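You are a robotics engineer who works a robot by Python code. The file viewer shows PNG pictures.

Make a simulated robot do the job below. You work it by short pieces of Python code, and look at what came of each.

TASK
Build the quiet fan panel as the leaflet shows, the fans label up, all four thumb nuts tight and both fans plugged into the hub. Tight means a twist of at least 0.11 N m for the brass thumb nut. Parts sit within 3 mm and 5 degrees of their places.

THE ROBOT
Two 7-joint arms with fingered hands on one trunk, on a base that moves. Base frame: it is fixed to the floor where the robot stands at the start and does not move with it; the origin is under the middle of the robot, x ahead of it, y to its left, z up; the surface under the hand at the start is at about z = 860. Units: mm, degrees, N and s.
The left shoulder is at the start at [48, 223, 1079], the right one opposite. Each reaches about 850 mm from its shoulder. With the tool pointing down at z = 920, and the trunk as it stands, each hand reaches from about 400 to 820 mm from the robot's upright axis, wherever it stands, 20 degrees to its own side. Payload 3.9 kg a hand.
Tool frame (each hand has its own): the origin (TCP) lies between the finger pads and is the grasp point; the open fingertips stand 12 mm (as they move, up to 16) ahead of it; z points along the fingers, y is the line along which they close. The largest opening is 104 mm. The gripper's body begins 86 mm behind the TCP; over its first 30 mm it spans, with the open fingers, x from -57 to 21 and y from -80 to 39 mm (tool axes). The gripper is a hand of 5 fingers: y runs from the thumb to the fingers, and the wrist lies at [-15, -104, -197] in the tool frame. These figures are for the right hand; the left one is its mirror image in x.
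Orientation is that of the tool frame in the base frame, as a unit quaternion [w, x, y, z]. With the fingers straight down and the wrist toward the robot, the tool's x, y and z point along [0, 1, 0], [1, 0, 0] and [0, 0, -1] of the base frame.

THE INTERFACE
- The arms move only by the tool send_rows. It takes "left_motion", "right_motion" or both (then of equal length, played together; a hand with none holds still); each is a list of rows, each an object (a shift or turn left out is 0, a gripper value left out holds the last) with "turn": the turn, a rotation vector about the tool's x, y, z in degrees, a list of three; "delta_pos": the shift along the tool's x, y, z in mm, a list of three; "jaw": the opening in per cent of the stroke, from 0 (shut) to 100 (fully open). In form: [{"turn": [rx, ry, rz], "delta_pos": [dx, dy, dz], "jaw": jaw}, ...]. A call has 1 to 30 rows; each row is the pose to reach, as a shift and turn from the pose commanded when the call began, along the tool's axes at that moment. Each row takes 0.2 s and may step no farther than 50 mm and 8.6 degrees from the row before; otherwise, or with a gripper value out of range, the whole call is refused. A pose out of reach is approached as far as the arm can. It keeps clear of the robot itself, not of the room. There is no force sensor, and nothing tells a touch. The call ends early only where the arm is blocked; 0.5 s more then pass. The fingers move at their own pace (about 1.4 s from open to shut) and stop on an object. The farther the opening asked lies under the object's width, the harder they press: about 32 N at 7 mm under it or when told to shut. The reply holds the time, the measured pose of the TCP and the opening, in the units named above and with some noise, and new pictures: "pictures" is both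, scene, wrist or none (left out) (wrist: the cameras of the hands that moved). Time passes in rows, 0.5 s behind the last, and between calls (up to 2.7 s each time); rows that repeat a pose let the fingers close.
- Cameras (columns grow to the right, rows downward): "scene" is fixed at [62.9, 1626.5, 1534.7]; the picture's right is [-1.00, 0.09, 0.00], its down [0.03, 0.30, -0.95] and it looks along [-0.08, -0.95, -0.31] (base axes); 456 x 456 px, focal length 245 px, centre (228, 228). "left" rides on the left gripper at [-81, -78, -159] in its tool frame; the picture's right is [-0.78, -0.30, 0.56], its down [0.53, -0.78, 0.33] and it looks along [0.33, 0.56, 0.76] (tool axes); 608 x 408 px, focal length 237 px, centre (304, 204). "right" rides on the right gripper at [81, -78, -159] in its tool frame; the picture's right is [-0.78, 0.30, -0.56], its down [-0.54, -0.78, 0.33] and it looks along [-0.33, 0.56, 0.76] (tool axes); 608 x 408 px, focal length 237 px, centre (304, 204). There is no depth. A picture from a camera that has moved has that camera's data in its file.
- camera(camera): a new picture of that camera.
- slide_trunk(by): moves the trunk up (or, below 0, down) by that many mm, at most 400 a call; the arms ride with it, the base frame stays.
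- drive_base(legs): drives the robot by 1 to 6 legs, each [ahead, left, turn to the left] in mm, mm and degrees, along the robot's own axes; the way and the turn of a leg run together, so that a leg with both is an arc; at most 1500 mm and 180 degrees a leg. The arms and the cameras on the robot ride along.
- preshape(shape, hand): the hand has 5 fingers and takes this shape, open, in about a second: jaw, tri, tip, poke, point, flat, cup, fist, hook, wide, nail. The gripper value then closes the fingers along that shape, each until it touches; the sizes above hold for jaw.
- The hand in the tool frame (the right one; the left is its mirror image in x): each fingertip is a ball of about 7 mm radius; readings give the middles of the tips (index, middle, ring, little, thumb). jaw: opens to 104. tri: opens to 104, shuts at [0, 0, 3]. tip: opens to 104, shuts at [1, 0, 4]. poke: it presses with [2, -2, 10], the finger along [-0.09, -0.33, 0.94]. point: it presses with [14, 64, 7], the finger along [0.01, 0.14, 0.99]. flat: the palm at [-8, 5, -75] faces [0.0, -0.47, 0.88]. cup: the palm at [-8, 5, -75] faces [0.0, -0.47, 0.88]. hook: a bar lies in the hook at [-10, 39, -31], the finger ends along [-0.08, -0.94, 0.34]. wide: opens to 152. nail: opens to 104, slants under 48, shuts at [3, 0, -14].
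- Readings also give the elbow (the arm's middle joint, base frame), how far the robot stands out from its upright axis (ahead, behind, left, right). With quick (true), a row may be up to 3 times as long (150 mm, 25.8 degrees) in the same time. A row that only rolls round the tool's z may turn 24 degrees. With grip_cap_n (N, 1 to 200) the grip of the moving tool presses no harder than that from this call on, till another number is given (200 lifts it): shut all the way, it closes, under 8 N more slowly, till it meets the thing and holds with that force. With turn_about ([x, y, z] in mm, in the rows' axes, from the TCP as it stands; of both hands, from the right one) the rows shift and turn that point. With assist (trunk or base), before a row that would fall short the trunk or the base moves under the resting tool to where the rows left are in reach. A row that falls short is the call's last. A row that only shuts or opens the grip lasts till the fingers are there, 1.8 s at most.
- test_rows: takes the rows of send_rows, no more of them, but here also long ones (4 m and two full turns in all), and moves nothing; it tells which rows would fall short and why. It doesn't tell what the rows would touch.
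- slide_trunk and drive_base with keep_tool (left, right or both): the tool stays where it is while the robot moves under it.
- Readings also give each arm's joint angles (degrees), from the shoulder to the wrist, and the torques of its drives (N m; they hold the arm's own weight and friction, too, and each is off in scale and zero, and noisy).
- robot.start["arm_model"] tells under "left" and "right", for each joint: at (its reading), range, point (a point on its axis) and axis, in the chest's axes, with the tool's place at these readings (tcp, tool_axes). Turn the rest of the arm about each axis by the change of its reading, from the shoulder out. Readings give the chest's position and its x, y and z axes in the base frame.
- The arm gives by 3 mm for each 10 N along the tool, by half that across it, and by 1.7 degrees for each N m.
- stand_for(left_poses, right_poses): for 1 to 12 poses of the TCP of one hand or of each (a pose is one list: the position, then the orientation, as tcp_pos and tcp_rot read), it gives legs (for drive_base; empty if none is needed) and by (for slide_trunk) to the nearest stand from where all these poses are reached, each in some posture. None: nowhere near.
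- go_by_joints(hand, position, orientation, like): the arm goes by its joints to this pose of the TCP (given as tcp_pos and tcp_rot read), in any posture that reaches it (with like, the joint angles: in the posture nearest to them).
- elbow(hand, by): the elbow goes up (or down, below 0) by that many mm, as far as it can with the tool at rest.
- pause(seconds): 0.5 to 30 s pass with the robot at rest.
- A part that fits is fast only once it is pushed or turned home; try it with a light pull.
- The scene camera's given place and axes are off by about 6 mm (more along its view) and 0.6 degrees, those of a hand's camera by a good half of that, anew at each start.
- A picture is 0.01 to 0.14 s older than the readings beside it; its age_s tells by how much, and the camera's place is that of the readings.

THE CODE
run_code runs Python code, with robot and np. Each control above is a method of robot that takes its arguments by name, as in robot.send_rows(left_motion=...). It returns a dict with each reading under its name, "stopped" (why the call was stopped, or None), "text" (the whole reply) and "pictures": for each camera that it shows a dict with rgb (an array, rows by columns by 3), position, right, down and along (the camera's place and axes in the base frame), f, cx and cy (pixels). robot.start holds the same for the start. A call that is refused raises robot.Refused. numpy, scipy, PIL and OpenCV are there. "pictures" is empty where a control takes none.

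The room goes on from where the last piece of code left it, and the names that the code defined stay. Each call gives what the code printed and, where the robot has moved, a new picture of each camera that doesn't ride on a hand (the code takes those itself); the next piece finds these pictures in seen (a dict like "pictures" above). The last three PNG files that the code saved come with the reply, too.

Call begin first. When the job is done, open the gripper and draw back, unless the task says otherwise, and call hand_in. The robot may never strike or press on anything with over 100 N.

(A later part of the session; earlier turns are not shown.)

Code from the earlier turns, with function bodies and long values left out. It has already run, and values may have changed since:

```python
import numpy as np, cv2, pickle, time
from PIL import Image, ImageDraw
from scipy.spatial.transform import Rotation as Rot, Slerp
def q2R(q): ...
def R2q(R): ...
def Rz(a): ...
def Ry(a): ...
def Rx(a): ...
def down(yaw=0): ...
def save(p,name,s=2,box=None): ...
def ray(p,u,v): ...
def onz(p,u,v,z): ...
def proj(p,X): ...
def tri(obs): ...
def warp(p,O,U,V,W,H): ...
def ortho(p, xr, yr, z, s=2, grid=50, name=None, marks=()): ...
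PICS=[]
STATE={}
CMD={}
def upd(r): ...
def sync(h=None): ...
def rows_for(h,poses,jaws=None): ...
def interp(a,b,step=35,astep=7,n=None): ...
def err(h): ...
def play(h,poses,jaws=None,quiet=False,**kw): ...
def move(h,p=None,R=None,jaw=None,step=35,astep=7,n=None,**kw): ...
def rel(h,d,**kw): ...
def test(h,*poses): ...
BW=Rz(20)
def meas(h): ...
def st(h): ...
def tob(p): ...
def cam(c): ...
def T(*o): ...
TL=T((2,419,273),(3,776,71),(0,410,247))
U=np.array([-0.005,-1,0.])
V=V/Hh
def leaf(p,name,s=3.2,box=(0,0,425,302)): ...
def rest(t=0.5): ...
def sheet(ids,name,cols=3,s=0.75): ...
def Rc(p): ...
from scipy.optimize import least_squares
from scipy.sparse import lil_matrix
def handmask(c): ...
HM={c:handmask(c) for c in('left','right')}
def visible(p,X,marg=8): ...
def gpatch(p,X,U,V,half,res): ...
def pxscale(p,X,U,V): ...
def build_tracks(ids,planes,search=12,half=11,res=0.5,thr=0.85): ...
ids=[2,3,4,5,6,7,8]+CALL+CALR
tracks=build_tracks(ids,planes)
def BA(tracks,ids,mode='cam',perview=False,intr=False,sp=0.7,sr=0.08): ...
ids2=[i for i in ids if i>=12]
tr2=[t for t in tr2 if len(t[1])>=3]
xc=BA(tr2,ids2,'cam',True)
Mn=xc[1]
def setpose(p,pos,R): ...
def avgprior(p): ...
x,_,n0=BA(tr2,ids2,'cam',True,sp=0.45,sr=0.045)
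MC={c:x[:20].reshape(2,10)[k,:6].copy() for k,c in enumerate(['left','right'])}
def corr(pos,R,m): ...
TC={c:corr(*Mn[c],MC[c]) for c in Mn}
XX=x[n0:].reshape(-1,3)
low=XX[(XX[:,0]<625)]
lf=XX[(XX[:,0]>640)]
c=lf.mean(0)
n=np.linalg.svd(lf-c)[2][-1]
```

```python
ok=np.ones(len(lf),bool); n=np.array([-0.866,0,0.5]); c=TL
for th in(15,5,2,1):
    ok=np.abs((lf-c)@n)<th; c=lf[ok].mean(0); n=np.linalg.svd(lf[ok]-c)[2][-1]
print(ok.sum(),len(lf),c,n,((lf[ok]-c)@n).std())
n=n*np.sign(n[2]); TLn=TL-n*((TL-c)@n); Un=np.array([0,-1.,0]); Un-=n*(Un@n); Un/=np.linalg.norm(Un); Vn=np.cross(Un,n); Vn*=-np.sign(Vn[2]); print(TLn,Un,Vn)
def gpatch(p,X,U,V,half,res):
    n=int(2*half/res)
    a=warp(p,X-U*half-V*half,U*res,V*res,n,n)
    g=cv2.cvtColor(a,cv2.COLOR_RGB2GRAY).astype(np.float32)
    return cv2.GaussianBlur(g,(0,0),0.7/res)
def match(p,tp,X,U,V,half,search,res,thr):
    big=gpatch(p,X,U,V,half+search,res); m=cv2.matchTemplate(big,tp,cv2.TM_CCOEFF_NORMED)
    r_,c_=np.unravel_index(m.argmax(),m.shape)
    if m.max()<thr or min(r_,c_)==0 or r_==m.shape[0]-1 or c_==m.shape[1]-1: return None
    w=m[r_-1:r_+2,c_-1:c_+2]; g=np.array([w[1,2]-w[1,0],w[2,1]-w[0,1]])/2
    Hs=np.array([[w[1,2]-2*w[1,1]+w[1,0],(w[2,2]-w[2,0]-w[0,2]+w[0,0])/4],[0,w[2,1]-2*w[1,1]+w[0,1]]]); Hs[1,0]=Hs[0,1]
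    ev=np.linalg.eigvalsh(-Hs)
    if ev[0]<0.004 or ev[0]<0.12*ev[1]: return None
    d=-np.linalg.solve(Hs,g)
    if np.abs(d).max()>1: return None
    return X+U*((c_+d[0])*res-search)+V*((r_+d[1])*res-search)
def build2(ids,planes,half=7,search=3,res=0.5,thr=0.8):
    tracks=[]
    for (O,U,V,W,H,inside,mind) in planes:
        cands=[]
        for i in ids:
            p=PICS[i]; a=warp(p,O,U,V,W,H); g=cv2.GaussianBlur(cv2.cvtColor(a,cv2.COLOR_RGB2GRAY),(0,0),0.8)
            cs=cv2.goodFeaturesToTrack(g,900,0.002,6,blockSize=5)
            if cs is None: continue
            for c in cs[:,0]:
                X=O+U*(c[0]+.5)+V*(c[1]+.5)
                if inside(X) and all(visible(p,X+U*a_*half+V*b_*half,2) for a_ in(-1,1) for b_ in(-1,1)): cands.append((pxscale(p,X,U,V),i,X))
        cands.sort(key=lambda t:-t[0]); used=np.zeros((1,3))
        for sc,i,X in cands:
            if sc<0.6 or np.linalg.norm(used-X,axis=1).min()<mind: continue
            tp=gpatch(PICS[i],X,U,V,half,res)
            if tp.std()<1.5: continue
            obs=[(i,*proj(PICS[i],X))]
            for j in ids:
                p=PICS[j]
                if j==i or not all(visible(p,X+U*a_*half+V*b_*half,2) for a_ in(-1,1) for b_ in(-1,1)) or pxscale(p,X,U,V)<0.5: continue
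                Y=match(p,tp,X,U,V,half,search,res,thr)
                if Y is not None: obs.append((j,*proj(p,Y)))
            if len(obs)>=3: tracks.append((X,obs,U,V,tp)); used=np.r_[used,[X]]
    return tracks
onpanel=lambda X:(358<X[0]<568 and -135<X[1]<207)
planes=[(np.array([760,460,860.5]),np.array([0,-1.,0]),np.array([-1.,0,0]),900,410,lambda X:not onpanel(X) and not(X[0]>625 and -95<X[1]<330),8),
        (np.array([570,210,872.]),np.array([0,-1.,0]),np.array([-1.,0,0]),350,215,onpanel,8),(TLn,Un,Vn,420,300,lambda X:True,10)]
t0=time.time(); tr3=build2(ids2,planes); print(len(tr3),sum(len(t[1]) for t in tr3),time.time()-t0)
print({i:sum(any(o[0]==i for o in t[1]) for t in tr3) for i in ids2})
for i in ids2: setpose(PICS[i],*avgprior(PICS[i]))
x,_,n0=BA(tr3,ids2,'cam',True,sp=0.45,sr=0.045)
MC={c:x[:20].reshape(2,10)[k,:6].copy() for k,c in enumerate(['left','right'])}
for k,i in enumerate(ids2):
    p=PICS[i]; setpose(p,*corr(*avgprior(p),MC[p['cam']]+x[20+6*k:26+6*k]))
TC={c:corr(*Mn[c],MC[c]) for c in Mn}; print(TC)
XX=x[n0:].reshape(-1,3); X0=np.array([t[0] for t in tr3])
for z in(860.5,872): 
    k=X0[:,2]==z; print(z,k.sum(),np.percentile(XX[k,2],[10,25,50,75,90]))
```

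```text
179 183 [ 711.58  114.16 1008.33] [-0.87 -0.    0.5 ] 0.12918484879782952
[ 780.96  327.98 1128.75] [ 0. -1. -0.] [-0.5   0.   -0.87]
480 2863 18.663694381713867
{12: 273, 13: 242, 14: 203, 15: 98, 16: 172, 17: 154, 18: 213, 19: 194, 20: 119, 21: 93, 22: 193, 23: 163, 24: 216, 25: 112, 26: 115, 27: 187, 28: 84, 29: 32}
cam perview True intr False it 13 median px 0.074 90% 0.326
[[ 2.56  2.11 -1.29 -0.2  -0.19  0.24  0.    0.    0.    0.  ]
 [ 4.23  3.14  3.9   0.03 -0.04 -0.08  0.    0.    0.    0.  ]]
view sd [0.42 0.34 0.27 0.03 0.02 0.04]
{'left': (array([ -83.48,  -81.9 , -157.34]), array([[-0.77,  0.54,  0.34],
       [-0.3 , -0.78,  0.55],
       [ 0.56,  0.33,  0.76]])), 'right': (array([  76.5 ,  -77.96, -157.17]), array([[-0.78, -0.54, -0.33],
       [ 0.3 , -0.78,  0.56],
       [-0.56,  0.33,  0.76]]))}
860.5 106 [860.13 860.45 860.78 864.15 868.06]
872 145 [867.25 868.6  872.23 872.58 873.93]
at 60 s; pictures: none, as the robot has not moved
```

```python
MAP=[]
for t,X in zip(tr3,XX):
    e=np.array([np.linalg.norm(proj(PICS[o[0]],X)-o[1:]) for o in t[1]])
    if np.percentile(e,75)<0.25 and len(e)>=3:
        MAP.append((X,t[2],t[3],gpatch(PICS[t[1][0][0]],X,t[2],t[3],7,0.5)))
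print(len(MAP))
def localize(p,sp=0.5,sr=0.06,search=3.5,verbose=True,apply=True):
    pos0,R0_=p['prior']; setpose(p,pos0,R0_)
    obs=[]
    for X,U_,V_,tp in MAP:
        if not visible(p,X,7) or pxscale(p,X,U_,V_)<0.45: continue
        Y=match(p,tp,X,U_,V_,7,search,0.5,0.8)
        if Y is not None: obs.append((X,proj(p,Y)))
    p['nloc']=0
    if len(obs)>=8:
        X=np.array([o[0] for o in obs]);uv=np.array([o[1] for o in obs])
        def res(m):
            pos,R=corr(pos0,R0_,m); Y=(X-pos)@R; return Y[:,:2]/Y[:,2:]*237.4+[304,204]-uv
        m=np.zeros(6)
        for sc in(2,1,0.5,0.25,0.2,0.2):
            w=1/np.sqrt(1+(np.linalg.norm(res(m),axis=1)/sc)**2)
            m=least_squares(lambda m:np.r_[(res(m)*w[:,None]/0.15).ravel(),m/[sp,sp,sp,sr,sr,sr]],m).x
        e=np.linalg.norm(res(m),axis=1); p['nloc']=int((e<0.4).sum())
        if apply: setpose(p,*corr(pos0,R0_,m))
        if verbose: print('pic',p['id'],'loc',p['nloc'],'/',len(obs),'med',np.median(e).round(2),'corr',m)
    elif verbose: print('pic',p['id'],'not located',len(obs))
    t,M=TC[p['cam']]; p['Rt']=Rc(p)@M.T; p['pt']=p['position']-p['Rt']@t
    return p
def look(c,wait=0.5,**kw):
    if wait: rest(wait)
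    p=cam(c); p['raw']=(p['position'].copy(),Rc(p).copy()); p['prior']=corr(*avgprior(p),MC[c]); p['cmd']=(CMD[c][0].copy(),CMD[c][1].copy())
    return localize(p,**kw)
for i in [2,3,4,5,6,7,8]:
    p=PICS[i]; p['prior']=corr(*avgprior(p),MC[p['cam']]); localize(p,sp=1,sr=0.15)
for i in ids2:
    p=PICS[i]; t,M=TC[p['cam']]; p['Rt']=Rc(p)@M.T; p['pt']=p['position']-p['Rt']@t
from scipy.ndimage import map_coordinates
def samp(p,uv):
    return np.stack([map_coordinates(p['rgb'][...,k].astype(float),[uv[...,1]-.5,uv[...,0]-.5],order=1,mode='nearest') for k in range(3)],-1)
def edgefit(pics,model,x0,rng=(3,2,1.5,1.2),prior=None,minstr=6,mask=True,verbose=True,vis=None):
    # model(x,p)-> pts(N,3), tangents(N,3)
    x=np.array(x0,float)
    for rg in rng:
        O=[]
        for p in pics:
            X,Tn=model(x,p); uv=proj(p,X); t=proj(p,X+0.1*Tn)-uv; t/=np.linalg.norm(t,axis=1,keepdims=True)+1e-12; nn=np.c_[-t[:,1],t[:,0]]
            s=np.arange(-rg-.5,rg+.51,0.25)
            prof=np.mean([samp(p,uv[:,None]+nn[:,None]*s[None,:,None]+t[:,None]*k) for k in(-.7,0,.7)],0)
            g=np.linalg.norm(prof[:,4:]-prof[:,:-4],axis=2); ss=s[2:-2]
            k=g.argmax(1); ar=np.arange(len(k)); k1=np.clip(k,1,len(ss)-2)
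            wts=np.clip(g-0.7*g.max(1,keepdims=True),0,None)*(np.abs(ss[None]-ss[k][:,None])<1.1); d=(wts*ss).sum(1)/(wts.sum(1)+1e-9)
            ok=(k==k1)&(g.max(1)>minstr)&(uv[:,0]>3)&(uv[:,0]<605)&(uv[:,1]>3)&(uv[:,1]<405)
            if mask: ok&=(p.get('mask',HM[p['cam']])[np.clip(uv[:,1],0,407).astype(int),np.clip(uv[:,0],0,607).astype(int)]==0)
            O.append((p,ok,uv+nn*d[:,None],nn))
        def f(x):
            r=[(((proj(p,model(x,p)[0])-q)*nn).sum(1))[ok] for p,ok,q,nn in O]
            if prior is not None: r.append(0.3*(x-np.array(x0))/np.array(prior))
            return np.concatenate(r)
        x=least_squares(f,x,loss='cauchy',f_scale=0.3,x_scale=1.0).x
    r=f(x)
    if verbose: print('fit',x,'n',len(r),'med',np.median(np.abs(r)).round(2),'inl',(np.abs(r)<0.5).mean().round(2))
    return x
def circ(c,r,n=48):
    a=np.arange(n)*2*np.pi/n
    return np.asarray(c)+r*np.c_[np.cos(a),np.sin(a),0*a],np.c_[-np.sin(a),np.cos(a),0*a]
def seg(a,b,n=10,m=0.08):
    a=np.asarray(a,float);b=np.asarray(b,float);t=np.linspace(m,1-m,n)[:,None]
    return a+(b-a)*t,np.tile((b-a)/np.linalg.norm(b-a),(n,1))
def cat(*L): return np.concatenate([l[0] for l in L]),np.concatenate([l[1] for l in L])
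def rect(c,a,b,yaw=0,n=10,m=0.08):
    R=Rz(yaw);q=[np.asarray(c)+R@np.array([sx*a/2,sy*b/2,0]) for sx,sy in[(1,1),(-1,1),(-1,-1),(1,-1)]]
    return cat(*[seg(q[i],q[(i+1)%4],n,m) for i in range(4)])
def overlay(p,pts,name,box=None,s=4,extra=(),pad=25):
    uv=proj(p,np.asarray(pts))
    if box is None:
        lo=uv.min(0)-pad;hi=uv.max(0)+pad; box=(int(max(0,lo[0])),int(max(0,lo[1])),int(min(608,hi[0])),int(min(408,hi[1])))
        s=min(1200/(box[2]-box[0]),900/(box[3]-box[1]),10)
    im=Image.fromarray(p['rgb']).crop(box); im=im.resize((int(im.width*s),int(im.height*s)),Image.BICUBIC); d=ImageDraw.Draw(im)
    for col,q in[((0,255,255),uv)]+[((255,0,255),proj(p,np.asarray(e))) for e in extra]:
        for u,v in np.atleast_2d(q):
            u=(u-box[0])*s;v=(v-box[1])*s; d.ellipse([u-1.2,v-1.2,u+1.2,v+1.2],fill=col)
    if name: im.save(name)
    return im
CV=[PICS[i] for i in ids2]
hL=edgefit(CV,lambda x,p:circ(x[:3],x[3]),[465.3,102,872.4,43])
hR=edgefit(CV,lambda x,p:circ(x[:3],x[3]),[465.3,-30,872.4,43])
def studmodel(x,p):
    c=np.array([x[0],x[1],0]); d=c-p['position']; d[2]=0; d/=np.linalg.norm(d); s=np.array([-d[1],d[0],0])*x[2]
    return cat(seg(c+s+[0,0,880],c+s+[0,0,912]),seg(c-s+[0,0,880],c-s+[0,0,912]))
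STUD=[edgefit(CV,studmodel,[a,b,2],rng=(1.5,1.2,1))[:2] for a,b in[(424,143.2),(506.5,60.7),(424,11.3),(506.5,-71.3)]]
# stud tops from the rectified views
for (a,b),(c,d) in [((540,59.5),(549,85)),((438.5,160.5),(448,186)),((438.5,-1.5),(448,25))]:
    print(tri([(PICS[13],*proj(PICS[13],[a,b,871])),(PICS[24],*proj(PICS[24],[c,d,871]))]))
hub=edgefit(CV,lambda x,p:rect(x[:3],x[3],x[4],x[5]),[387,36,888,19,76,0])
overlay(PICS[19],rect(hub[:3],*hub[3:])[0],'a.png')
```

```text
357
pic 2 loc 268 / 273 med 0.09 corr [ 0.4   0.46 -0.08  0.   -0.02 -0.  ]
pic 3 loc 83 / 100 med 0.14 corr [-0.14 -0.08  0.61  0.06  0.01  0.08]
pic 4 loc 88 / 100 med 0.16 corr [-0.66  0.51  0.08  0.05  0.12  0.05]
pic 5 loc 170 / 183 med 0.1 corr [-0.   -0.98  0.22 -0.19 -0.19 -0.17]
pic 6 loc 176 / 186 med 0.09 corr [ 0.91 -0.17 -0.39 -0.06 -0.04  0.09]
pic 7 loc 142 / 152 med 0.12 corr [ 0.03  0.12 -0.97 -0.01 -0.    0.03]
pic 8 loc 135 / 146 med 0.14 corr [-0.25  0.24 -0.22 -0.03  0.06  0.06]
fit [464.43 101.89 872.32  42.76] n 646 med 0.09 inl 1.0
fit [464.44 -29.96 872.19  42.76] n 672 med 0.08 inl 1.0
fit [423.19 143.08   1.93] n 222 med 0.12 inl 0.94
fit [505.66  60.64   1.94] n 238 med 0.11 inl 0.9
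fit [423.21  11.25   1.9 ] n 245 med 0.11 inl 0.95
fit [505.6  -71.22   1.98] n 240 med 0.11 inl 0.95
(array([506.55,  60.9 , 922.43]), [[-0.0, -0.1], [-0.1, 0.0]])
(array([423.21, 142.79, 923.76]), [[0.0, 0.1], [0.1, 0.0]])
(array([423.49,  11.42, 923.02]), [[0.0, 0.0], [0.0, -0.0]])
fit [387.56  36.03 887.35  19.8   75.7    0.02] n 448 med 0.11 inl 0.82
at 60 s; pictures: a.png
```

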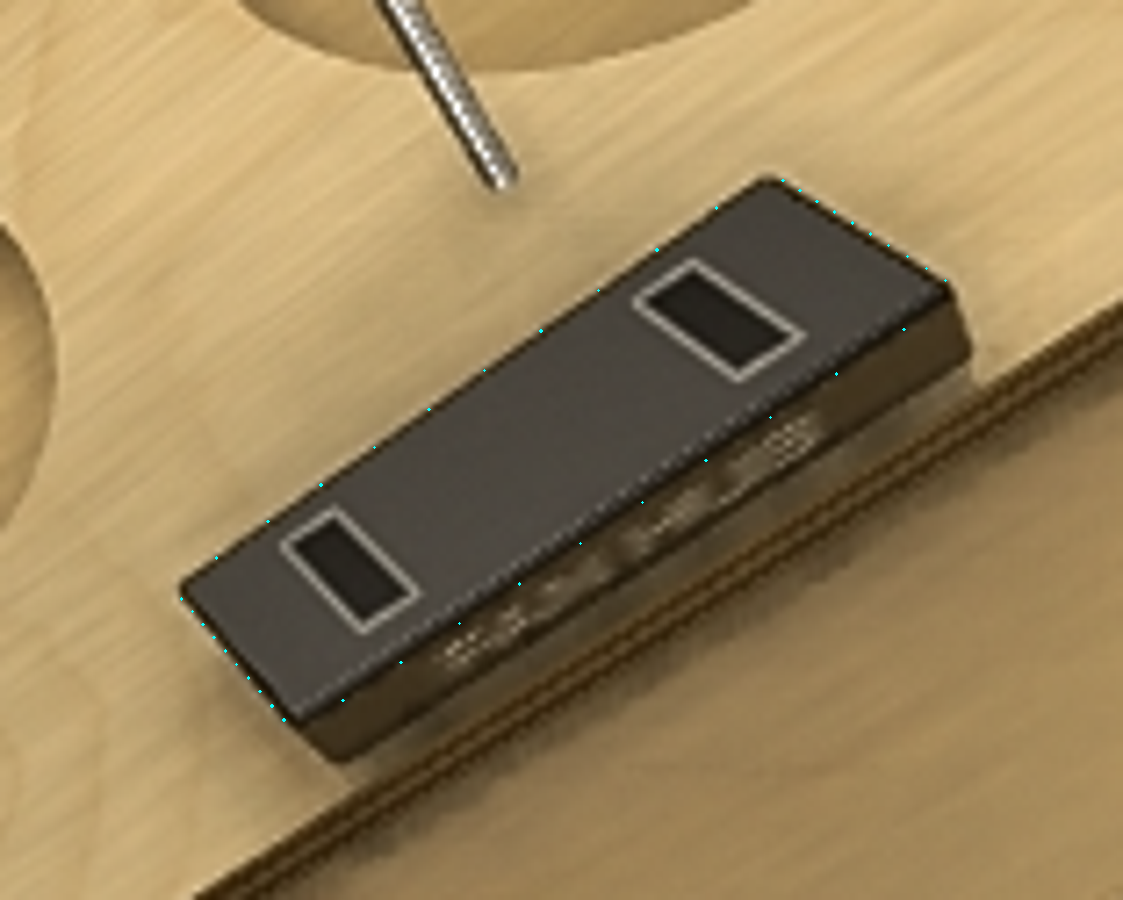

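```python
AM=robot.start['arm_model']
def chest():
    return BW@np.array(STATE['chest position']),BW@np.array(STATE['chest axes']).T
def fk(h,q,ch=None,full=False):
    m=AM[h]; R=np.eye(3);t=np.zeros(3); pts=[];axs=[]
    for k in range(7):
        a=np.array(m['axis'][k]);a=a/np.linalg.norm(a);pt=np.array(m['point'][k])
        pts.append(R@pt+t);axs.append(R@a)
        Rk=Rot.from_rotvec(a*np.radians(q[k]-m['at'][k])).as_matrix()
        t=t+R@(pt-Rk@pt);R=R@Rk
    cp,cR=ch or chest()
    P_=cp+cR@(R@np.array(m['tcp'])+t); Rt=cR@R@np.array(m['tool_axes']).T
    if full: return P_,Rt,np.array(pts)@cR.T+cp,np.array(axs)@cR.T
    return P_,Rt
for h in('left','right'):
    P_,Rt=fk(h,STATE[h+'_joint angles']); print(P_,meas(h)[0],np.degrees(Rot.from_matrix(Rt@meas(h)[1].T).as_rotvec()))
def ik(h,p,R,q0,ch=None,marg=3,iters=60):
    rg=np.array(AM[h]['range']);lo=rg[:,0]+marg;hi=rg[:,1]-marg;mid=(lo+hi)/2;q=np.clip(np.array(q0,float),lo,hi)
    for it in range(iters):
        P_,Rt,pts,axs=fk(h,q,ch,True)
        e=np.r_[(p-P_)/200,Rot.from_matrix(R@Rt.T).as_rotvec()]
        if np.linalg.norm(e)<2e-3: return q,True
        J=np.r_[np.cross(axs,P_-pts).T/200,axs.T]
        free=np.ones(7,bool)
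        for _ in range(3):
            Jf=J*free; dq=np.degrees(Jf.T@np.linalg.solve(Jf@Jf.T+1e-3*np.eye(6),e))
            bad=((q<=lo)&(dq<0))|((q>=hi)&(dq>0))
            if not bad.any(): break
            free&=~bad
        dq*=min(1,20/np.abs(dq).max()); q=np.clip(q+dq,lo,hi)
    return q,False
QN=[110,45,-77,120,70,-95,70]
def yawrange(h,pos,q0=QN,tilt=np.eye(3),ch=None,y0=0):
    q1,ok=ik(h,np.array(pos,float),down(y0)@tilt,q0,ch)
    if not ok: return None
    out=[]
    for sg in(-1,1):
        q=q1.copy();a=y0
        while abs(a)<270:
            qq,ok=ik(h,np.array(pos,float),down(a+sg*10)@tilt,q,ch,iters=25)
            if not ok: break
            q=qq;a+=sg*10
        out.append((a,np.round(q).astype(int).tolist()))
    return out
print(chest(),STATE['trunk travel left (down, up)'])
for pos in[(464,-30,900),(464,102,900),(590,-290,870),(780,-300,870),(665,-165,880)]:
    print(pos,'R',yawrange('right',pos)); print('   L',yawrange('left',pos))
```

```text
[ 449.57  354.4  1098.06] [ 450.42  351.87 1098.  ] [-0.22  0.01 -0.08]
[ 468.62 -376.23 1044.39] [ 468.89 -378.67 1042.7 ] [-0.19 -0.02 -0.04]
(array([   7.16,   -0.37, 1089.8 ]), array([[ 0.99,  0.  ,  0.12],
       [-0.  ,  1.  , -0.  ],
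       [-0.12,  0.  ,  0.99]])) [-208.0, 183.0]
(464, -30, 900) R [(-110, [128, -11, -135, 73, 133, -96, 168]), (230, [113, -2, -114, 66, 122, -112, -168])]
   L [(-220, [112, -15, -121, 48, 135, -112, -165]), (110, [123, -20, -132, 59, 134, -102, 169])]
(464, 102, 900) R [(-70, [109, -19, -103, 64, 89, -112, 148]), (170, [95, -15, -81, 34, 115, -111, -113])]
   L [(-230, [113, 10, -112, 77, 117, -112, -168]), (110, [130, -1, -136, 84, 128, -93, 168])]
(590, -290, 870) R [(-140, [105, 12, -126, 33, 108, -112, 154]), (120, [94, 22, -80, 18, 113, -110, -119])]
   L None
(780, -300, 870) R None
   L None
(665, -165, 880) R [(-90, [95, -4, -85, 23, 51, -106, 112]), (80, [92, 19, -71, 31, 108, -81, -71])]
   L None
at 60 s; pictures: none, as the robot has not moved
```

```python
def gbj(h,p,R,like=None):
    kw={} if like is None else {'like':[float(v) for v in like]}
    r=upd(robot.go_by_joints(hand=h,position=(BW.T@np.asarray(p,float)).tolist(),orientation=R2q(BW.T@R),**kw))
    CMD[h]=(np.asarray(p,float),R); print(r['stopped']); st(h); return r
move('right',[450,-380,1160],down(0))
q,ok=ik('right',np.array([450,-380,1160.]),down(0),[125,60,-80,100,80,-95,40]); print(q,ok)
gbj('right',[450,-380,1160],down(0),q)
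print(STATE['right_elbow'])
```

```text
right t 61.0 pos [ 446.7  -377.06 1164.1 ] err [-3.3   2.94  4.1 ] [-0.07 -0.09  0.05] gap 0.0 q [-22, 112, 67, 99, 98, -88, 29]
[127.54  69.95 -76.22  99.1   89.27 -97.93  28.84] True
Traceback (most recent call last):
  File "code18", line 8, in <module>
    gbj('right',[450,-380,1160],down(0),q)
    ~~~^^^^^^^^^^^^^^^^^^^^^^^^^^^^^^^^^^^
  File "code18", line 4, in gbj
    r=upd(robot.go_by_joints(hand=h,position=(BW.T@np.asarray(p,float)).tolist(),orientation=R2q(BW.T@R),**kw))
          ~~~~~~~~~~~~~~~~~~^^^^^^^^^^^^^^^^^^^^^^^^^^^^^^^^^^^^^^^^^^^^^^^^^^^^^^^^^^^^^^^^^^^^^^^^^^^^^^^^^^
Refused: it found no way there; nothing moved
at 61 s; pictures: scene
```

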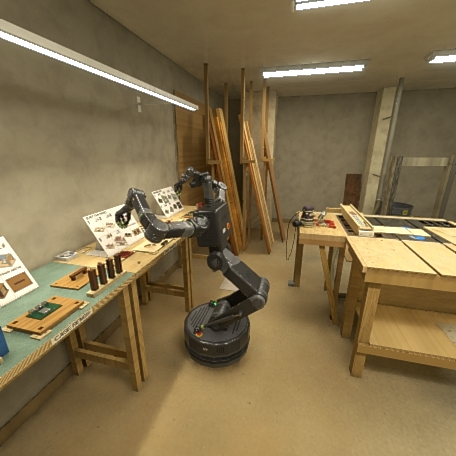

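```python
qa=np.array(STATE['right_joint angles']); qb=q.copy()
for qm in([-10,92,55,99,98,-90,25],[120,88,-72,99,92,-95,25]):
    P_,Rt=fk('right',qm); print(P_,np.degrees(Rot.from_matrix(Rt@down(0).T).as_rotvec()))
qm=[-10,92,55,99,98,-90,25]; P_,Rt=fk('right',qm)
for t in np.linspace(0,1,5): print(fk('right',np.array(qm)*(1-t)+t*np.array([120,88,-72,99,92,-95,25]))[0])
```

```text
[ 404.15 -463.44 1106.31] [13.74  1.18 -7.57]
[ 398.9  -481.44 1109.15] [  9.39   1.37 -10.37]
[ 404.15 -463.44 1106.31]
[ 397.86 -475.32 1104.08]
[ 396.29 -480.24 1101.6 ]
[ 397.92 -480.59 1102.75]
[ 398.9  -481.44 1109.15]
at 61 s; pictures: none, as the robot has not moved
```

```python
def gq(h,qm):
    P_,Rt=fk(h,qm); Rt=Rot.from_matrix(Rt).as_matrix(); return gbj(h,P_,Rt,qm)
gq('right',[-10,92,55,99,98,-90,25])
gq('right',[120,86,-72,99,92,-95,25])
move('right',[480,-330,1080],down(0))
print(STATE['right_elbow'])
```

```text
None
right t 62.9 pos [ 405.04 -464.05 1106.7 ] err [ 0.89 -0.61  0.39] [-0.09  0.07  0.1 ] gap 0.0 q [-16, 92, 61, 99, 98, -90, 25]
None
right t 67.9 pos [ 405.86 -469.5  1117.5 ] err [1.39 0.2  0.84] [ 0.14 -0.08 -0.2 ] gap 0.0 q [-46, 94, 95, 99, 93, -95, 26]
right t 69.6 pos [ 478.73 -330.28 1079.7 ] err [-1.27 -0.28 -0.3 ] [-0.07 -0.09 -0.04] gap 0.0 q [-47, 111, 83, 109, 87, -82, 40]
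[-33.2, -543.2, 1161.2]
at 70 s; pictures: scene
```

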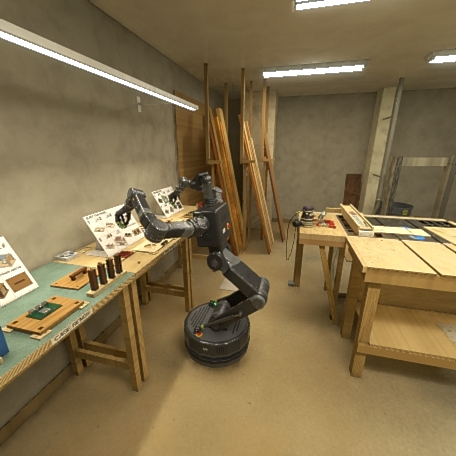

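```python
def postures(h,p,R,n=60,ch=None,marg=3):
    rg=np.array(AM[h]['range']); out=[]; rs=np.random.RandomState(0)
    for i in range(n):
        q,ok=ik(h,np.array(p,float),R,rg[:,0]+rs.rand(7)*(rg[:,1]-rg[:,0]),ch,marg)
        if ok and all(np.abs(q-o).max()>12 for o in out): out.append(q)
    out.sort(key=lambda q:(q[5]>0,q[0]))
    for q in out: print(np.round(q).astype(int),'elbow',np.round(fk(h,q,ch,True)[2][3]))
    return out
postures('right',[380,-480,1050],down(-20));
```

```text
code17:31: RuntimeWarning: divide by zero encountered in scalar divide
  dq*=min(1,20/np.abs(dq).max()); q=np.clip(q+dq,lo,hi)
[-50  86  91 115  79 -93  37] elbow [  37. -548. 1085.]
[-17  85  61 115  77 -96  36] elbow [  46. -548. 1072.]
[ -5  84  49 116  76 -98  36] elbow [  51. -547. 1065.]
[  22   79   28  115   72 -104   34] elbow [  73. -543. 1040.]
[ 22 144 -27 115 122 -34  25] elbow [  -9. -419. 1342.]
[ 35 124 -21 115 100 -56  37] elbow [ -24. -495. 1253.]
[ 95  95 -56 115  81 -90  38] elbow [  28. -547. 1099.]
[ 111  -11   71  115  -75 -100  -82] elbow [ 357. -176. 1171.]
[ 166   95 -122  115   77  -96   36] elbow [  47. -548. 1071.]
[ -63   85  104  115 -101   92 -143] elbow [  34. -548. 1089.]
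[  11   82   35  115 -106  101 -145] elbow [  61. -546. 1053.]
[  25  140  -26  115  -63   38 -151] elbow [ -15. -435. 1327.]
[  34   73   21  115 -113  111 -149] elbow [ 100. -535. 1014.]
[  54  104  -23  115  -93   78 -141] elbow [   1. -539. 1151.]
[100  -6  61 115 113 112 103] elbow [ 369. -202. 1115.]
[111 -11  71 115 105 100  98] elbow [ 356. -176. 1173.]
[128 -14  87 115  95  82  95] elbow [ 318. -158. 1255.]
[ 139   94  -97  115 -102   94 -143] elbow [  39. -548. 1081.]
[141 -14  99 115  88  69  95] elbow [ 279. -161. 1307.]
[166  -4 122 115  68  41 102] elbow [ 173. -211. 1387.]
[ 166   95 -122  115 -103   96 -144] elbow [  47. -548. 1071.]
at 70 s; pictures: none, as the robot has not moved
```

```python
move('right',[380,-480,1060],down(-20))
print(BW@np.array(STATE['right_elbow']))
try:
    q,ok=ik('right',CMD['right'][0],CMD['right'][1],[35,75,18,115,70,-106,33]); print(q,ok)
    gbj('right',*CMD['right'],q)
except robot.Refused as e: print(e)
print(BW@np.array(STATE['right_elbow']))
```

```text
right t 71.4 pos [ 379.48 -480.38 1061.3 ] err [-0.52 -0.38  1.3 ] [ 0.32 -0.16 -0.1 ] gap 0.0 q [-37, 87, 82, 115, 79, -96, 37]
[  46.26 -551.65 1084.1 ]
[  34.07   76.29   19.21  114.44   70.14 -108.89   32.82] True
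None
right t 74.0 pos [ 380.4  -479.09 1060.5 ] err [0.4  0.91 0.5 ] [ 0.24 -0.24 -0.1 ] gap 0.0 q [19, 83, 30, 115, 76, -103, 36]
[  67.64 -550.14 1056.  ]
at 74 s; pictures: scene
```

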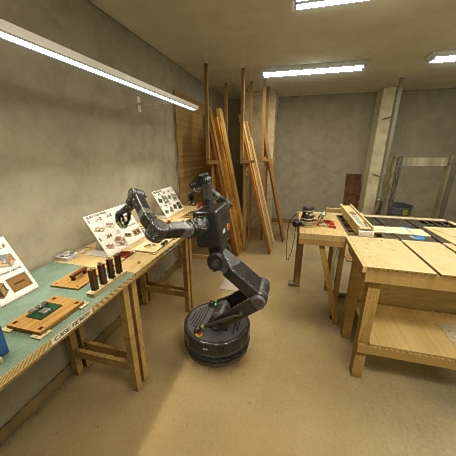

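```python
move('right',[430,-430,1000],down(0))
A=[]
for pos,R in [([560,-380,980],down(0)),([620,-330,970],down(30)),([700,-330,990],down(0)),([680,-230,980],down(-10))]:
    t=test('right',(pos,R))
    if not t.startswith('every'): print(pos,t); continue
    move('right',pos,R); A.append(look('right'))
sheet([p['id'] for p in A],'a.png',2,1.1)
```

```text
right t 75.0 pos [ 430.06 -430.15 1001.5 ] err [ 0.06 -0.15  1.5 ] [-0.12  0.23  0.21] gap 0.0 q [16, 90, 14, 114, 84, -78, 25]
right t 77.4 pos [ 559.58 -380.78  982.7 ] err [-0.42 -0.78  2.7 ] [ 0.13  0.19 -0.04] gap 0.0 q [-26, 126, 27, 95, 101, -43, 30]
pic 30 loc 7 / 8 med 0.21 corr [-0.17  0.52  0.28 -0.06  0.02  0.02]
right t 79.4 pos [ 621.38 -330.4   970.1 ] err [ 1.38 -0.4   0.1 ] [-0.04 -0.11  0.39] gap 0.0 q [-49, 131, 50, 74, 126, -48, -19]
pic 31 loc 19 / 29 med 0.23 corr [-0.25  0.51  0.1   0.01  0.03 -0.04]
right t 81.4 pos [ 699.68 -329.46  989.9 ] err [-0.32  0.54 -0.1 ] [-0.03  0.16 -0.04] gap 0.0 q [-51, 147, 44, 58, 117, -47, 16]
pic 32 not located 0
right t 83.7 pos [ 679.99 -229.47  978.6 ] err [-0.01  0.53 -1.4 ] [-0.16 -0.01  0.  ] gap 0.0 q [-62, 146, 73, 72, 79, -65, 52]
pic 33 loc 14 / 17 med 0.2 corr [ 0.01  0.7  -0.04 -0.   -0.03 -0.01]
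at 84 s; pictures: scene, a.png
```

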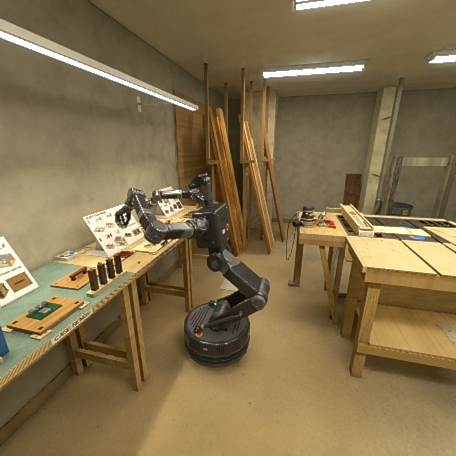

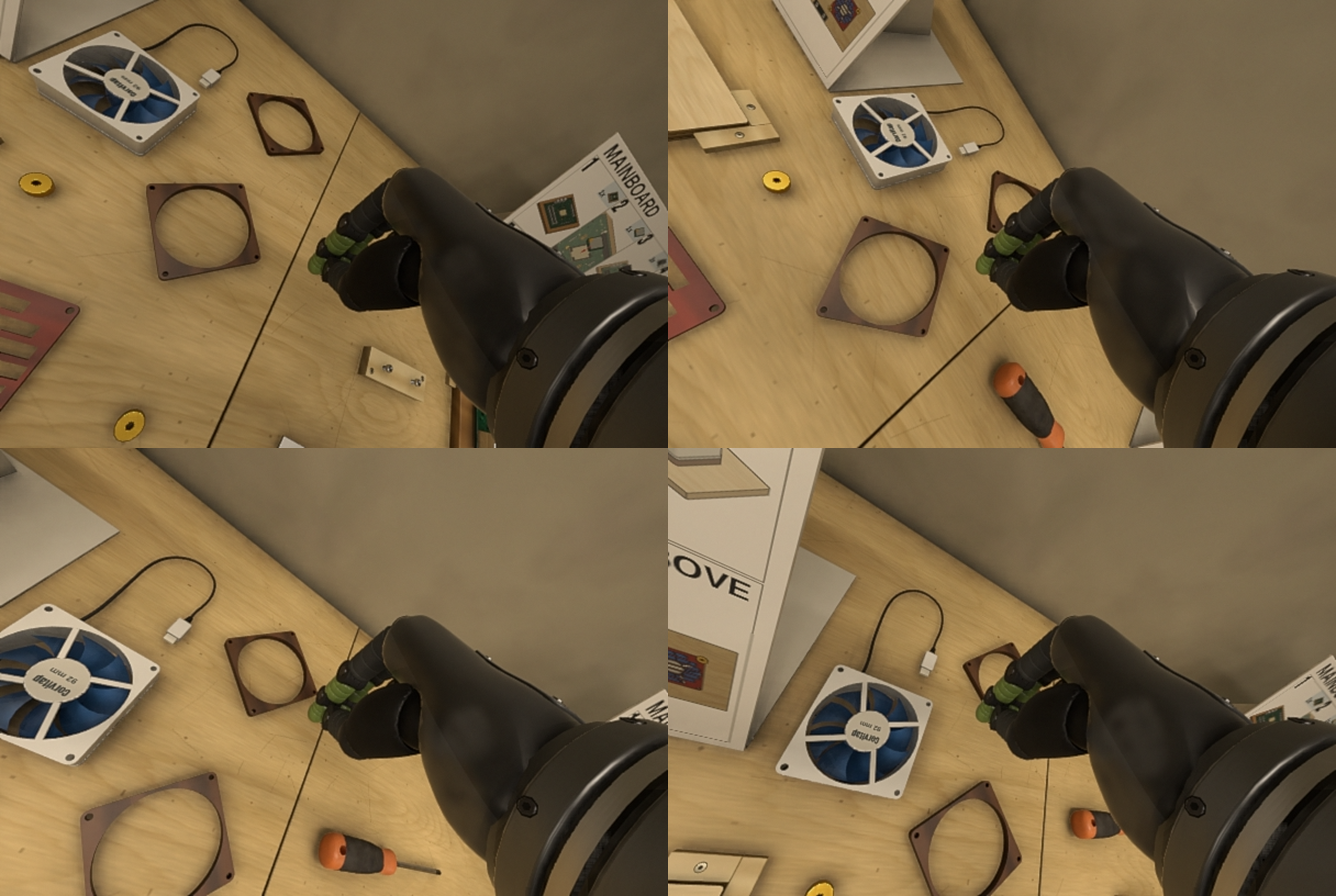

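```python
def boxsil(p,c,R,a,b,h,n=12,m=0.1,both=False):
    # c: centre of top face; silhouette edges of a box a x b x h hanging under it
    L=[];cam_=R.T@(p['position']-c)
    q=[np.array([sx*a/2,sy*b/2,0]) for sx,sy in[(1,1),(-1,1),(-1,-1),(1,-1)]]
    for i in range(4):
        A_,B_=q[i],q[(i+1)%4];mid=(A_+B_)/2
        dz=np.array([0,0,-h if (cam_-mid)@mid>0 else 0])
        L.append(seg(c+R@(A_+dz),c+R@(B_+dz),n,m))
    return cat(*L)
def holesil(p,c,R,r,h,n=48):
    X,Tn=circ([0,0,0],r,n);cam_=R.T@(p['position']-c)
    far=((cam_-X)*X).sum(1)<0; X[far,2]=-h
    return c+X@R.T,Tn@R.T
HOLES=np.array([[1,1,0],[-1,1,0],[-1,-1,0],[1,-1,0]])*41.25
def gasket_model(x,p):
    c=np.array([x[0],x[1],x[3]]);R=Rz(x[2])
    return cat(boxsil(p,c,R,x[5],x[5],x[4]),holesil(p,c,R,x[6],x[4]),*[circ(c+R@h,x[7],8) for h in HOLES])
G1=edgefit(A+[PICS[29],PICS[21]],gasket_model,[588,-292,41,865.4,5,92,43,2.5],rng=(5,3,2,1.5,1.2))
G2=edgefit(A+[PICS[29],PICS[21]],gasket_model,[776,-302,43,865.4,5,92,43,2.5],rng=(5,3,2,1.5,1.2))
overlay(A[1],gasket_model(G1,A[1])[0],'a.png');overlay(A[2],gasket_model(G2,A[2])[0],'b.png')
ortho(A[3],(600,860),(-240,-80),885.4,4,grid=20,name='c.png')
```

```text
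fit [ 588.27 -293.79   40.73  869.93    9.23   91.88   43.47    2.05] n 629 med 0.13 inl 0.89
fit [ 778.75 -301.08   46.87  868.86    8.47   92.08   43.36    4.09] n 506 med 0.13 inl 0.94
at 84 s; pictures: a.png, b.png, c.png
```

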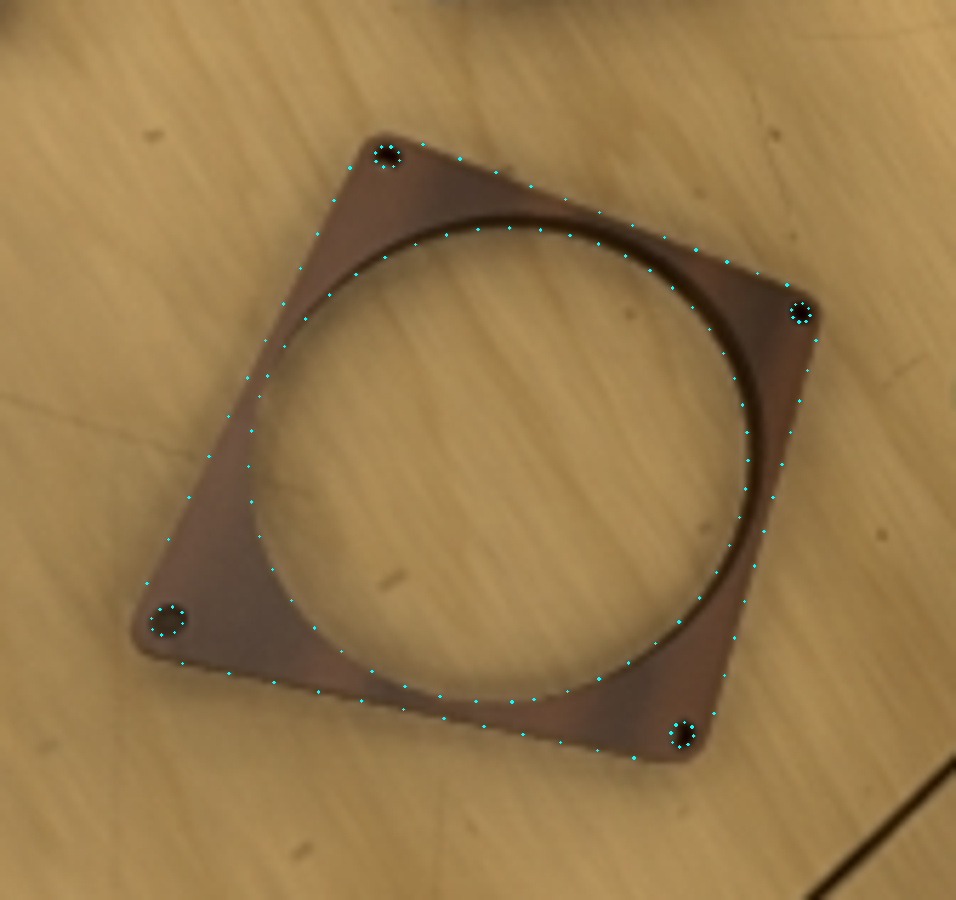

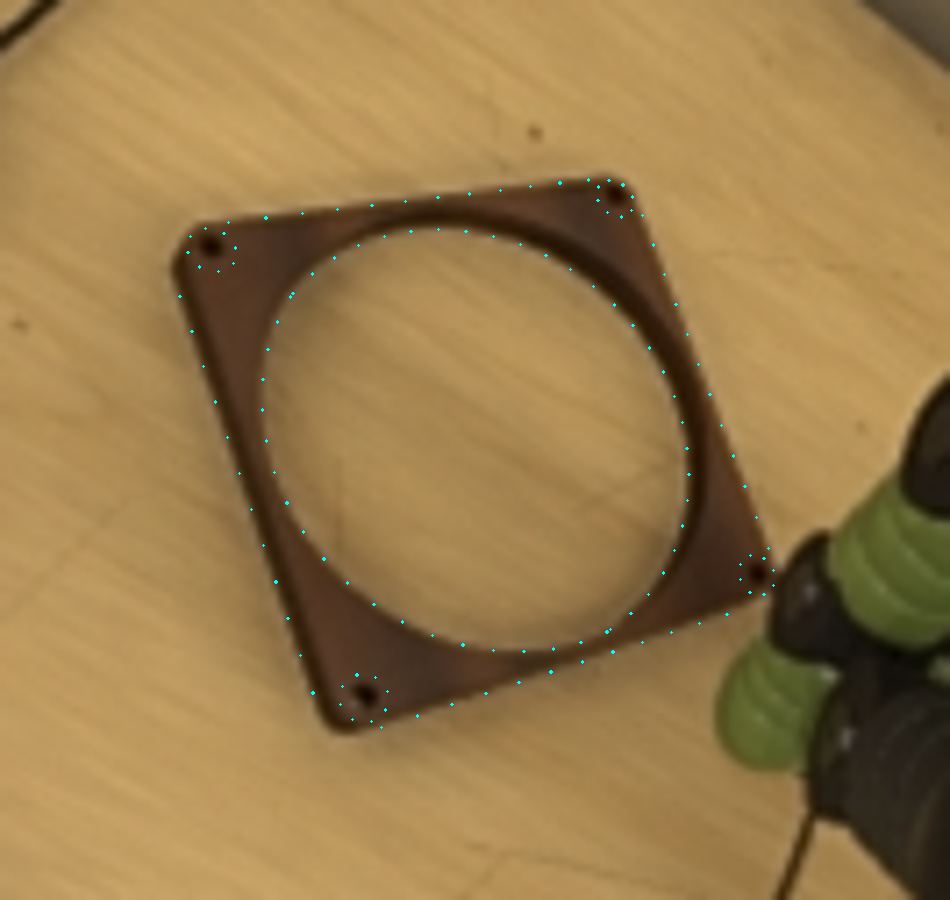

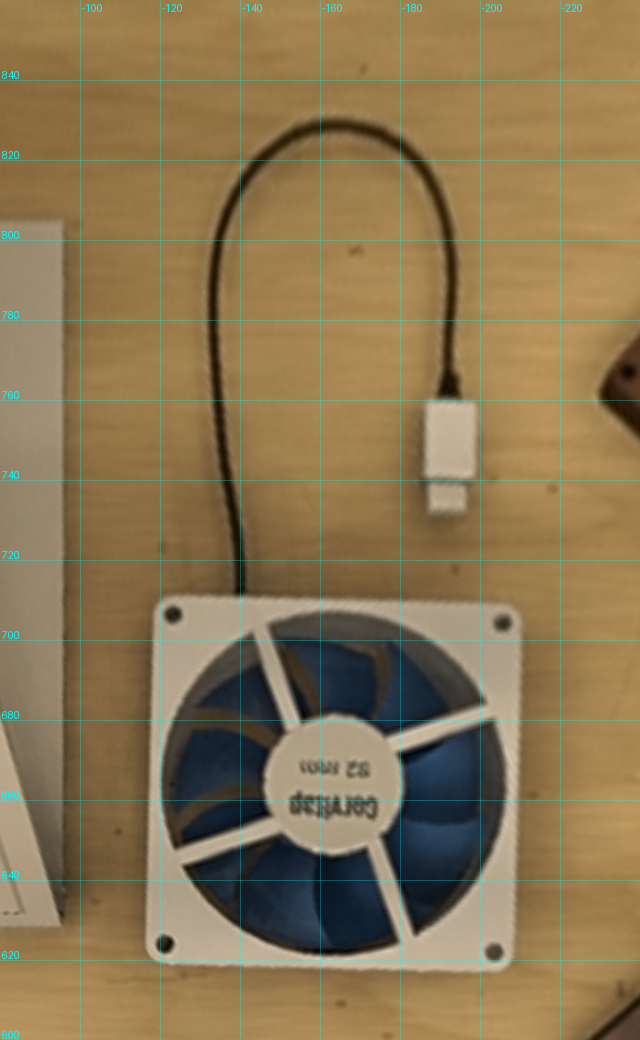

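```python
move('right',[560,-330,1040],down(-10))
move('right',[380,-480,1060],down(-20))
q,ok=ik('right',CMD['right'][0],CMD['right'][1],[35,75,18,115,70,-106,33])
gbj('right',*CMD['right'],q)
q,ok=ik('right',np.array([480,-300,1000.]),down(-20),[70,55,-30,115,60,-106,60]);print(q,ok)
gbj('right',[480,-300,1000],down(-20),q)
r=upd(robot.preshape(shape='tri',hand='right')); print(STATE['right_fingertips'],STATE['right_finger_gap'])
p=look('right'); save(p,'a.png')
```

```text
right t 86.1 pos [ 561.03 -330.98 1039.4 ] err [ 1.03 -0.98 -0.6 ] [-0.16 -0.01  0.  ] gap 0.0 q [-45, 122, 68, 97, 83, -72, 49]
right t 88.7 pos [ 378.44 -480.44 1060.7 ] err [-1.56 -0.44  0.7 ] [-0.08  0.08  0.16] gap 0.0 q [-25, 87, 72, 115, 79, -98, 37]
None
right t 91.1 pos [ 380.46 -480.13 1060.4 ] err [ 0.46 -0.13  0.4 ] [-0.16 -0.   -0.1 ] gap 0.0 q [28, 83, 24, 114, 76, -105, 35]
[  78.27   55.41  -39.87  119.04   57.15 -112.     61.16] True
None
right t 94.7 pos [ 480.16 -300.28 1000.5 ] err [ 0.16 -0.28  0.5 ] [ 0.   0.  -0.1] gap 0.0 q [86, 60, -50, 119, 61, -107, 65]
[[8.5, 54.7, 4.1], [-10.0, 56.0, 4.5], [-24.8, -7.2, -53.7], [-36.9, -9.5, -57.2], [-0.2, -51.8, 4.3]] 99.1
pic 34 loc 13 / 25 med 0.35 corr [ 0.33  0.09 -0.03  0.04  0.03  0.03]
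at 96 s; pictures: scene, a.png
```

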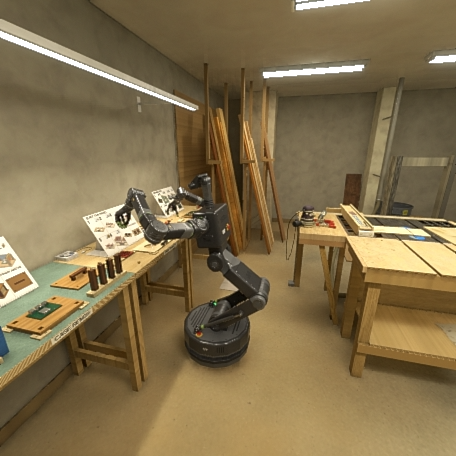

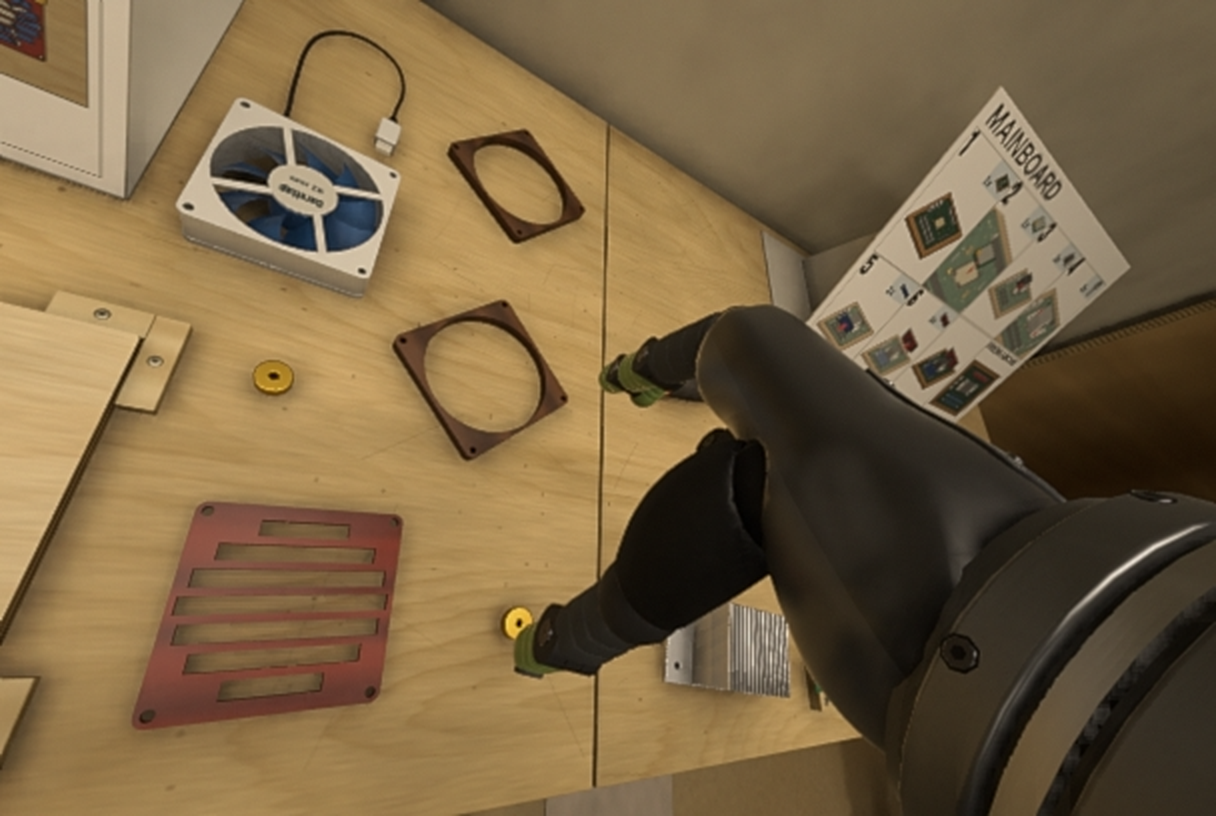

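```python
def tips(h,world=True):
    t=np.array(STATE[h+'_fingertips'])
    if not world: return t
    p,R=meas(h); return p+t@R.T
def gmodel(z=869.6,h=9.2): return lambda x,p: gasket_model([x[0],x[1],x[2],z,h,92,43.4,2.2],p)
print(test('right',([588.3,-293.8,873],down(40.7)),([588.3,-293.8,980],down(40.7)),([464,102,980],down(90)),([464,102,885],down(90))))
move('right',[588.3,-293.8,905],down(40.7),jaw=100)
p=look('right'); print(tips('right',False),STATE['right_finger_gap']); print(p['pt'])
x=edgefit([p],gmodel(),G1[:3],mask=True)
overlay(p,gmodel()(x,p)[0],'a.png',extra=[tips('right')],pad=60)
```

```text
every row is in reach
right fingertips at the last pose, as now bent (base frame): [[483.0, -7.0, 881.0], [500.0, -10.0, 881.0], [492.0, -78.0, 940.0], [502.0, -83.0, 947.0], [450.0, -119.0, 884.0]]
right t 100.4 pos [ 590.   -295.95  905.6 ] err [ 1.7  -2.15  0.6 ] [0.03 0.11 0.24] gap 96.9 q [75, 52, -51, 84, 84, -74, -16]
pic 35 loc 13 / 25 med 0.37 corr [-0.88  0.15  0.04  0.05 -0.02 -0.04]
[[  8.1  57.6   3.2]
 [ -8.9  59.2   4.5]
 [-25.3  -6.8 -54.7]
 [-35.5  -7.7 -62.7]
 [  0.  -60.1   1.1]] 96.9
[ 588.45 -294.65  905.31]
fit [ 588.36 -294.01   40.68] n 61 med 0.07 inl 0.98
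at 101 s; pictures: scene, a.png
```

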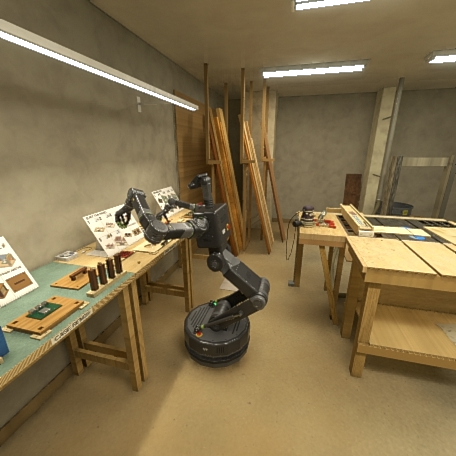

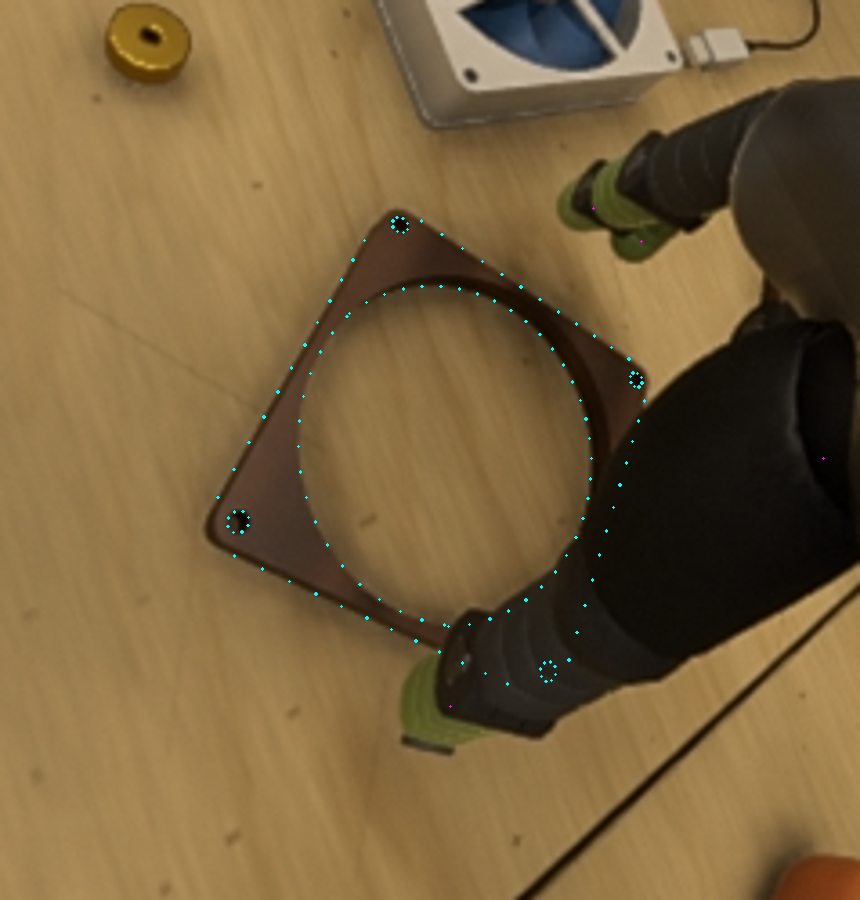

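```python
def grip(h,jaw,cap=None,n=1):
    kw={} if cap is None else {'grip_cap_n':cap}
    r=play(h,[CMD[h]]*n,[jaw]*n,**kw); print('   tips',tips(h,False).tolist()); return r
move('right',[588.3,-293.3,873],down(40.7),step=10)
p=look('right'); print(p['pt'],tips('right')[:,2])
grip('right',0,12)
p=look('right'); print(p['pt'],tips('right',False))
rel('right',[0,0,25],step=8)
p2=look('right'); print(tips('right',False))
save(p,'a.png',4,(180,100,420,380)); save(p2,'b.png',4,(180,100,420,380))
```

```text
right t 104.2 pos [ 588.77 -294.91  872.9 ] err [ 0.47 -1.61 -0.1 ] [-0.03 -0.11 -0.02] gap 96.9 q [72, 53, -51, 84, 83, -70, -17]
pic 36 loc 8 / 17 med 0.5 corr [-0.89  0.25  0.25 -0.03 -0.01 -0.  ]
[ 588.32 -294.78  872.58] [870.35 868.68 927.83 935.85 871.93]
right t 105.7 pos [ 588.77 -294.91  873.3 ] err [ 0.47 -1.61  0.3 ] [-0.03 -0.11 -0.02] gap 89.7 q [72, 53, -51, 84, 83, -70, -17]
   tips [[9.1, 53.3, 5.7], [-9.4, 51.3, 3.7], [-25.3, -6.8, -54.7], [-35.5, -7.7, -62.7], [0.0, -52.8, 2.5]]
pic 37 loc 7 / 18 med 0.7 corr [-0.88  0.51 -0.04 -0.04 -0.02 -0.01]
[ 588.35 -294.83  872.87] [[  8.2  52.8   4.6]
 [ -9.3  51.7   3.7]
 [-24.6  -6.9 -59.9]
 [-36.2  -6.2 -66.4]
 [  1.  -49.6   3.2]]
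right t 107.5 pos [ 589.13 -294.14  897.5 ] err [ 0.83 -0.84 -0.5 ] [-0.03 -0.11 -0.02] gap 90.6 q [74, 52, -50, 84, 83, -73, -16]
pic 38 loc 13 / 22 med 0.24 corr [-0.56  0.61 -0.41  0.   -0.01 -0.07]
[[  9.8  51.9   4. ]
 [ -9.3  51.7   3.7]
 [-24.7  -3.9 -65.1]
 [-37.2  -5.4 -70.5]
 [ -1.9 -49.7   2.8]]
at 108 s; pictures: scene, a.png, b.png
```

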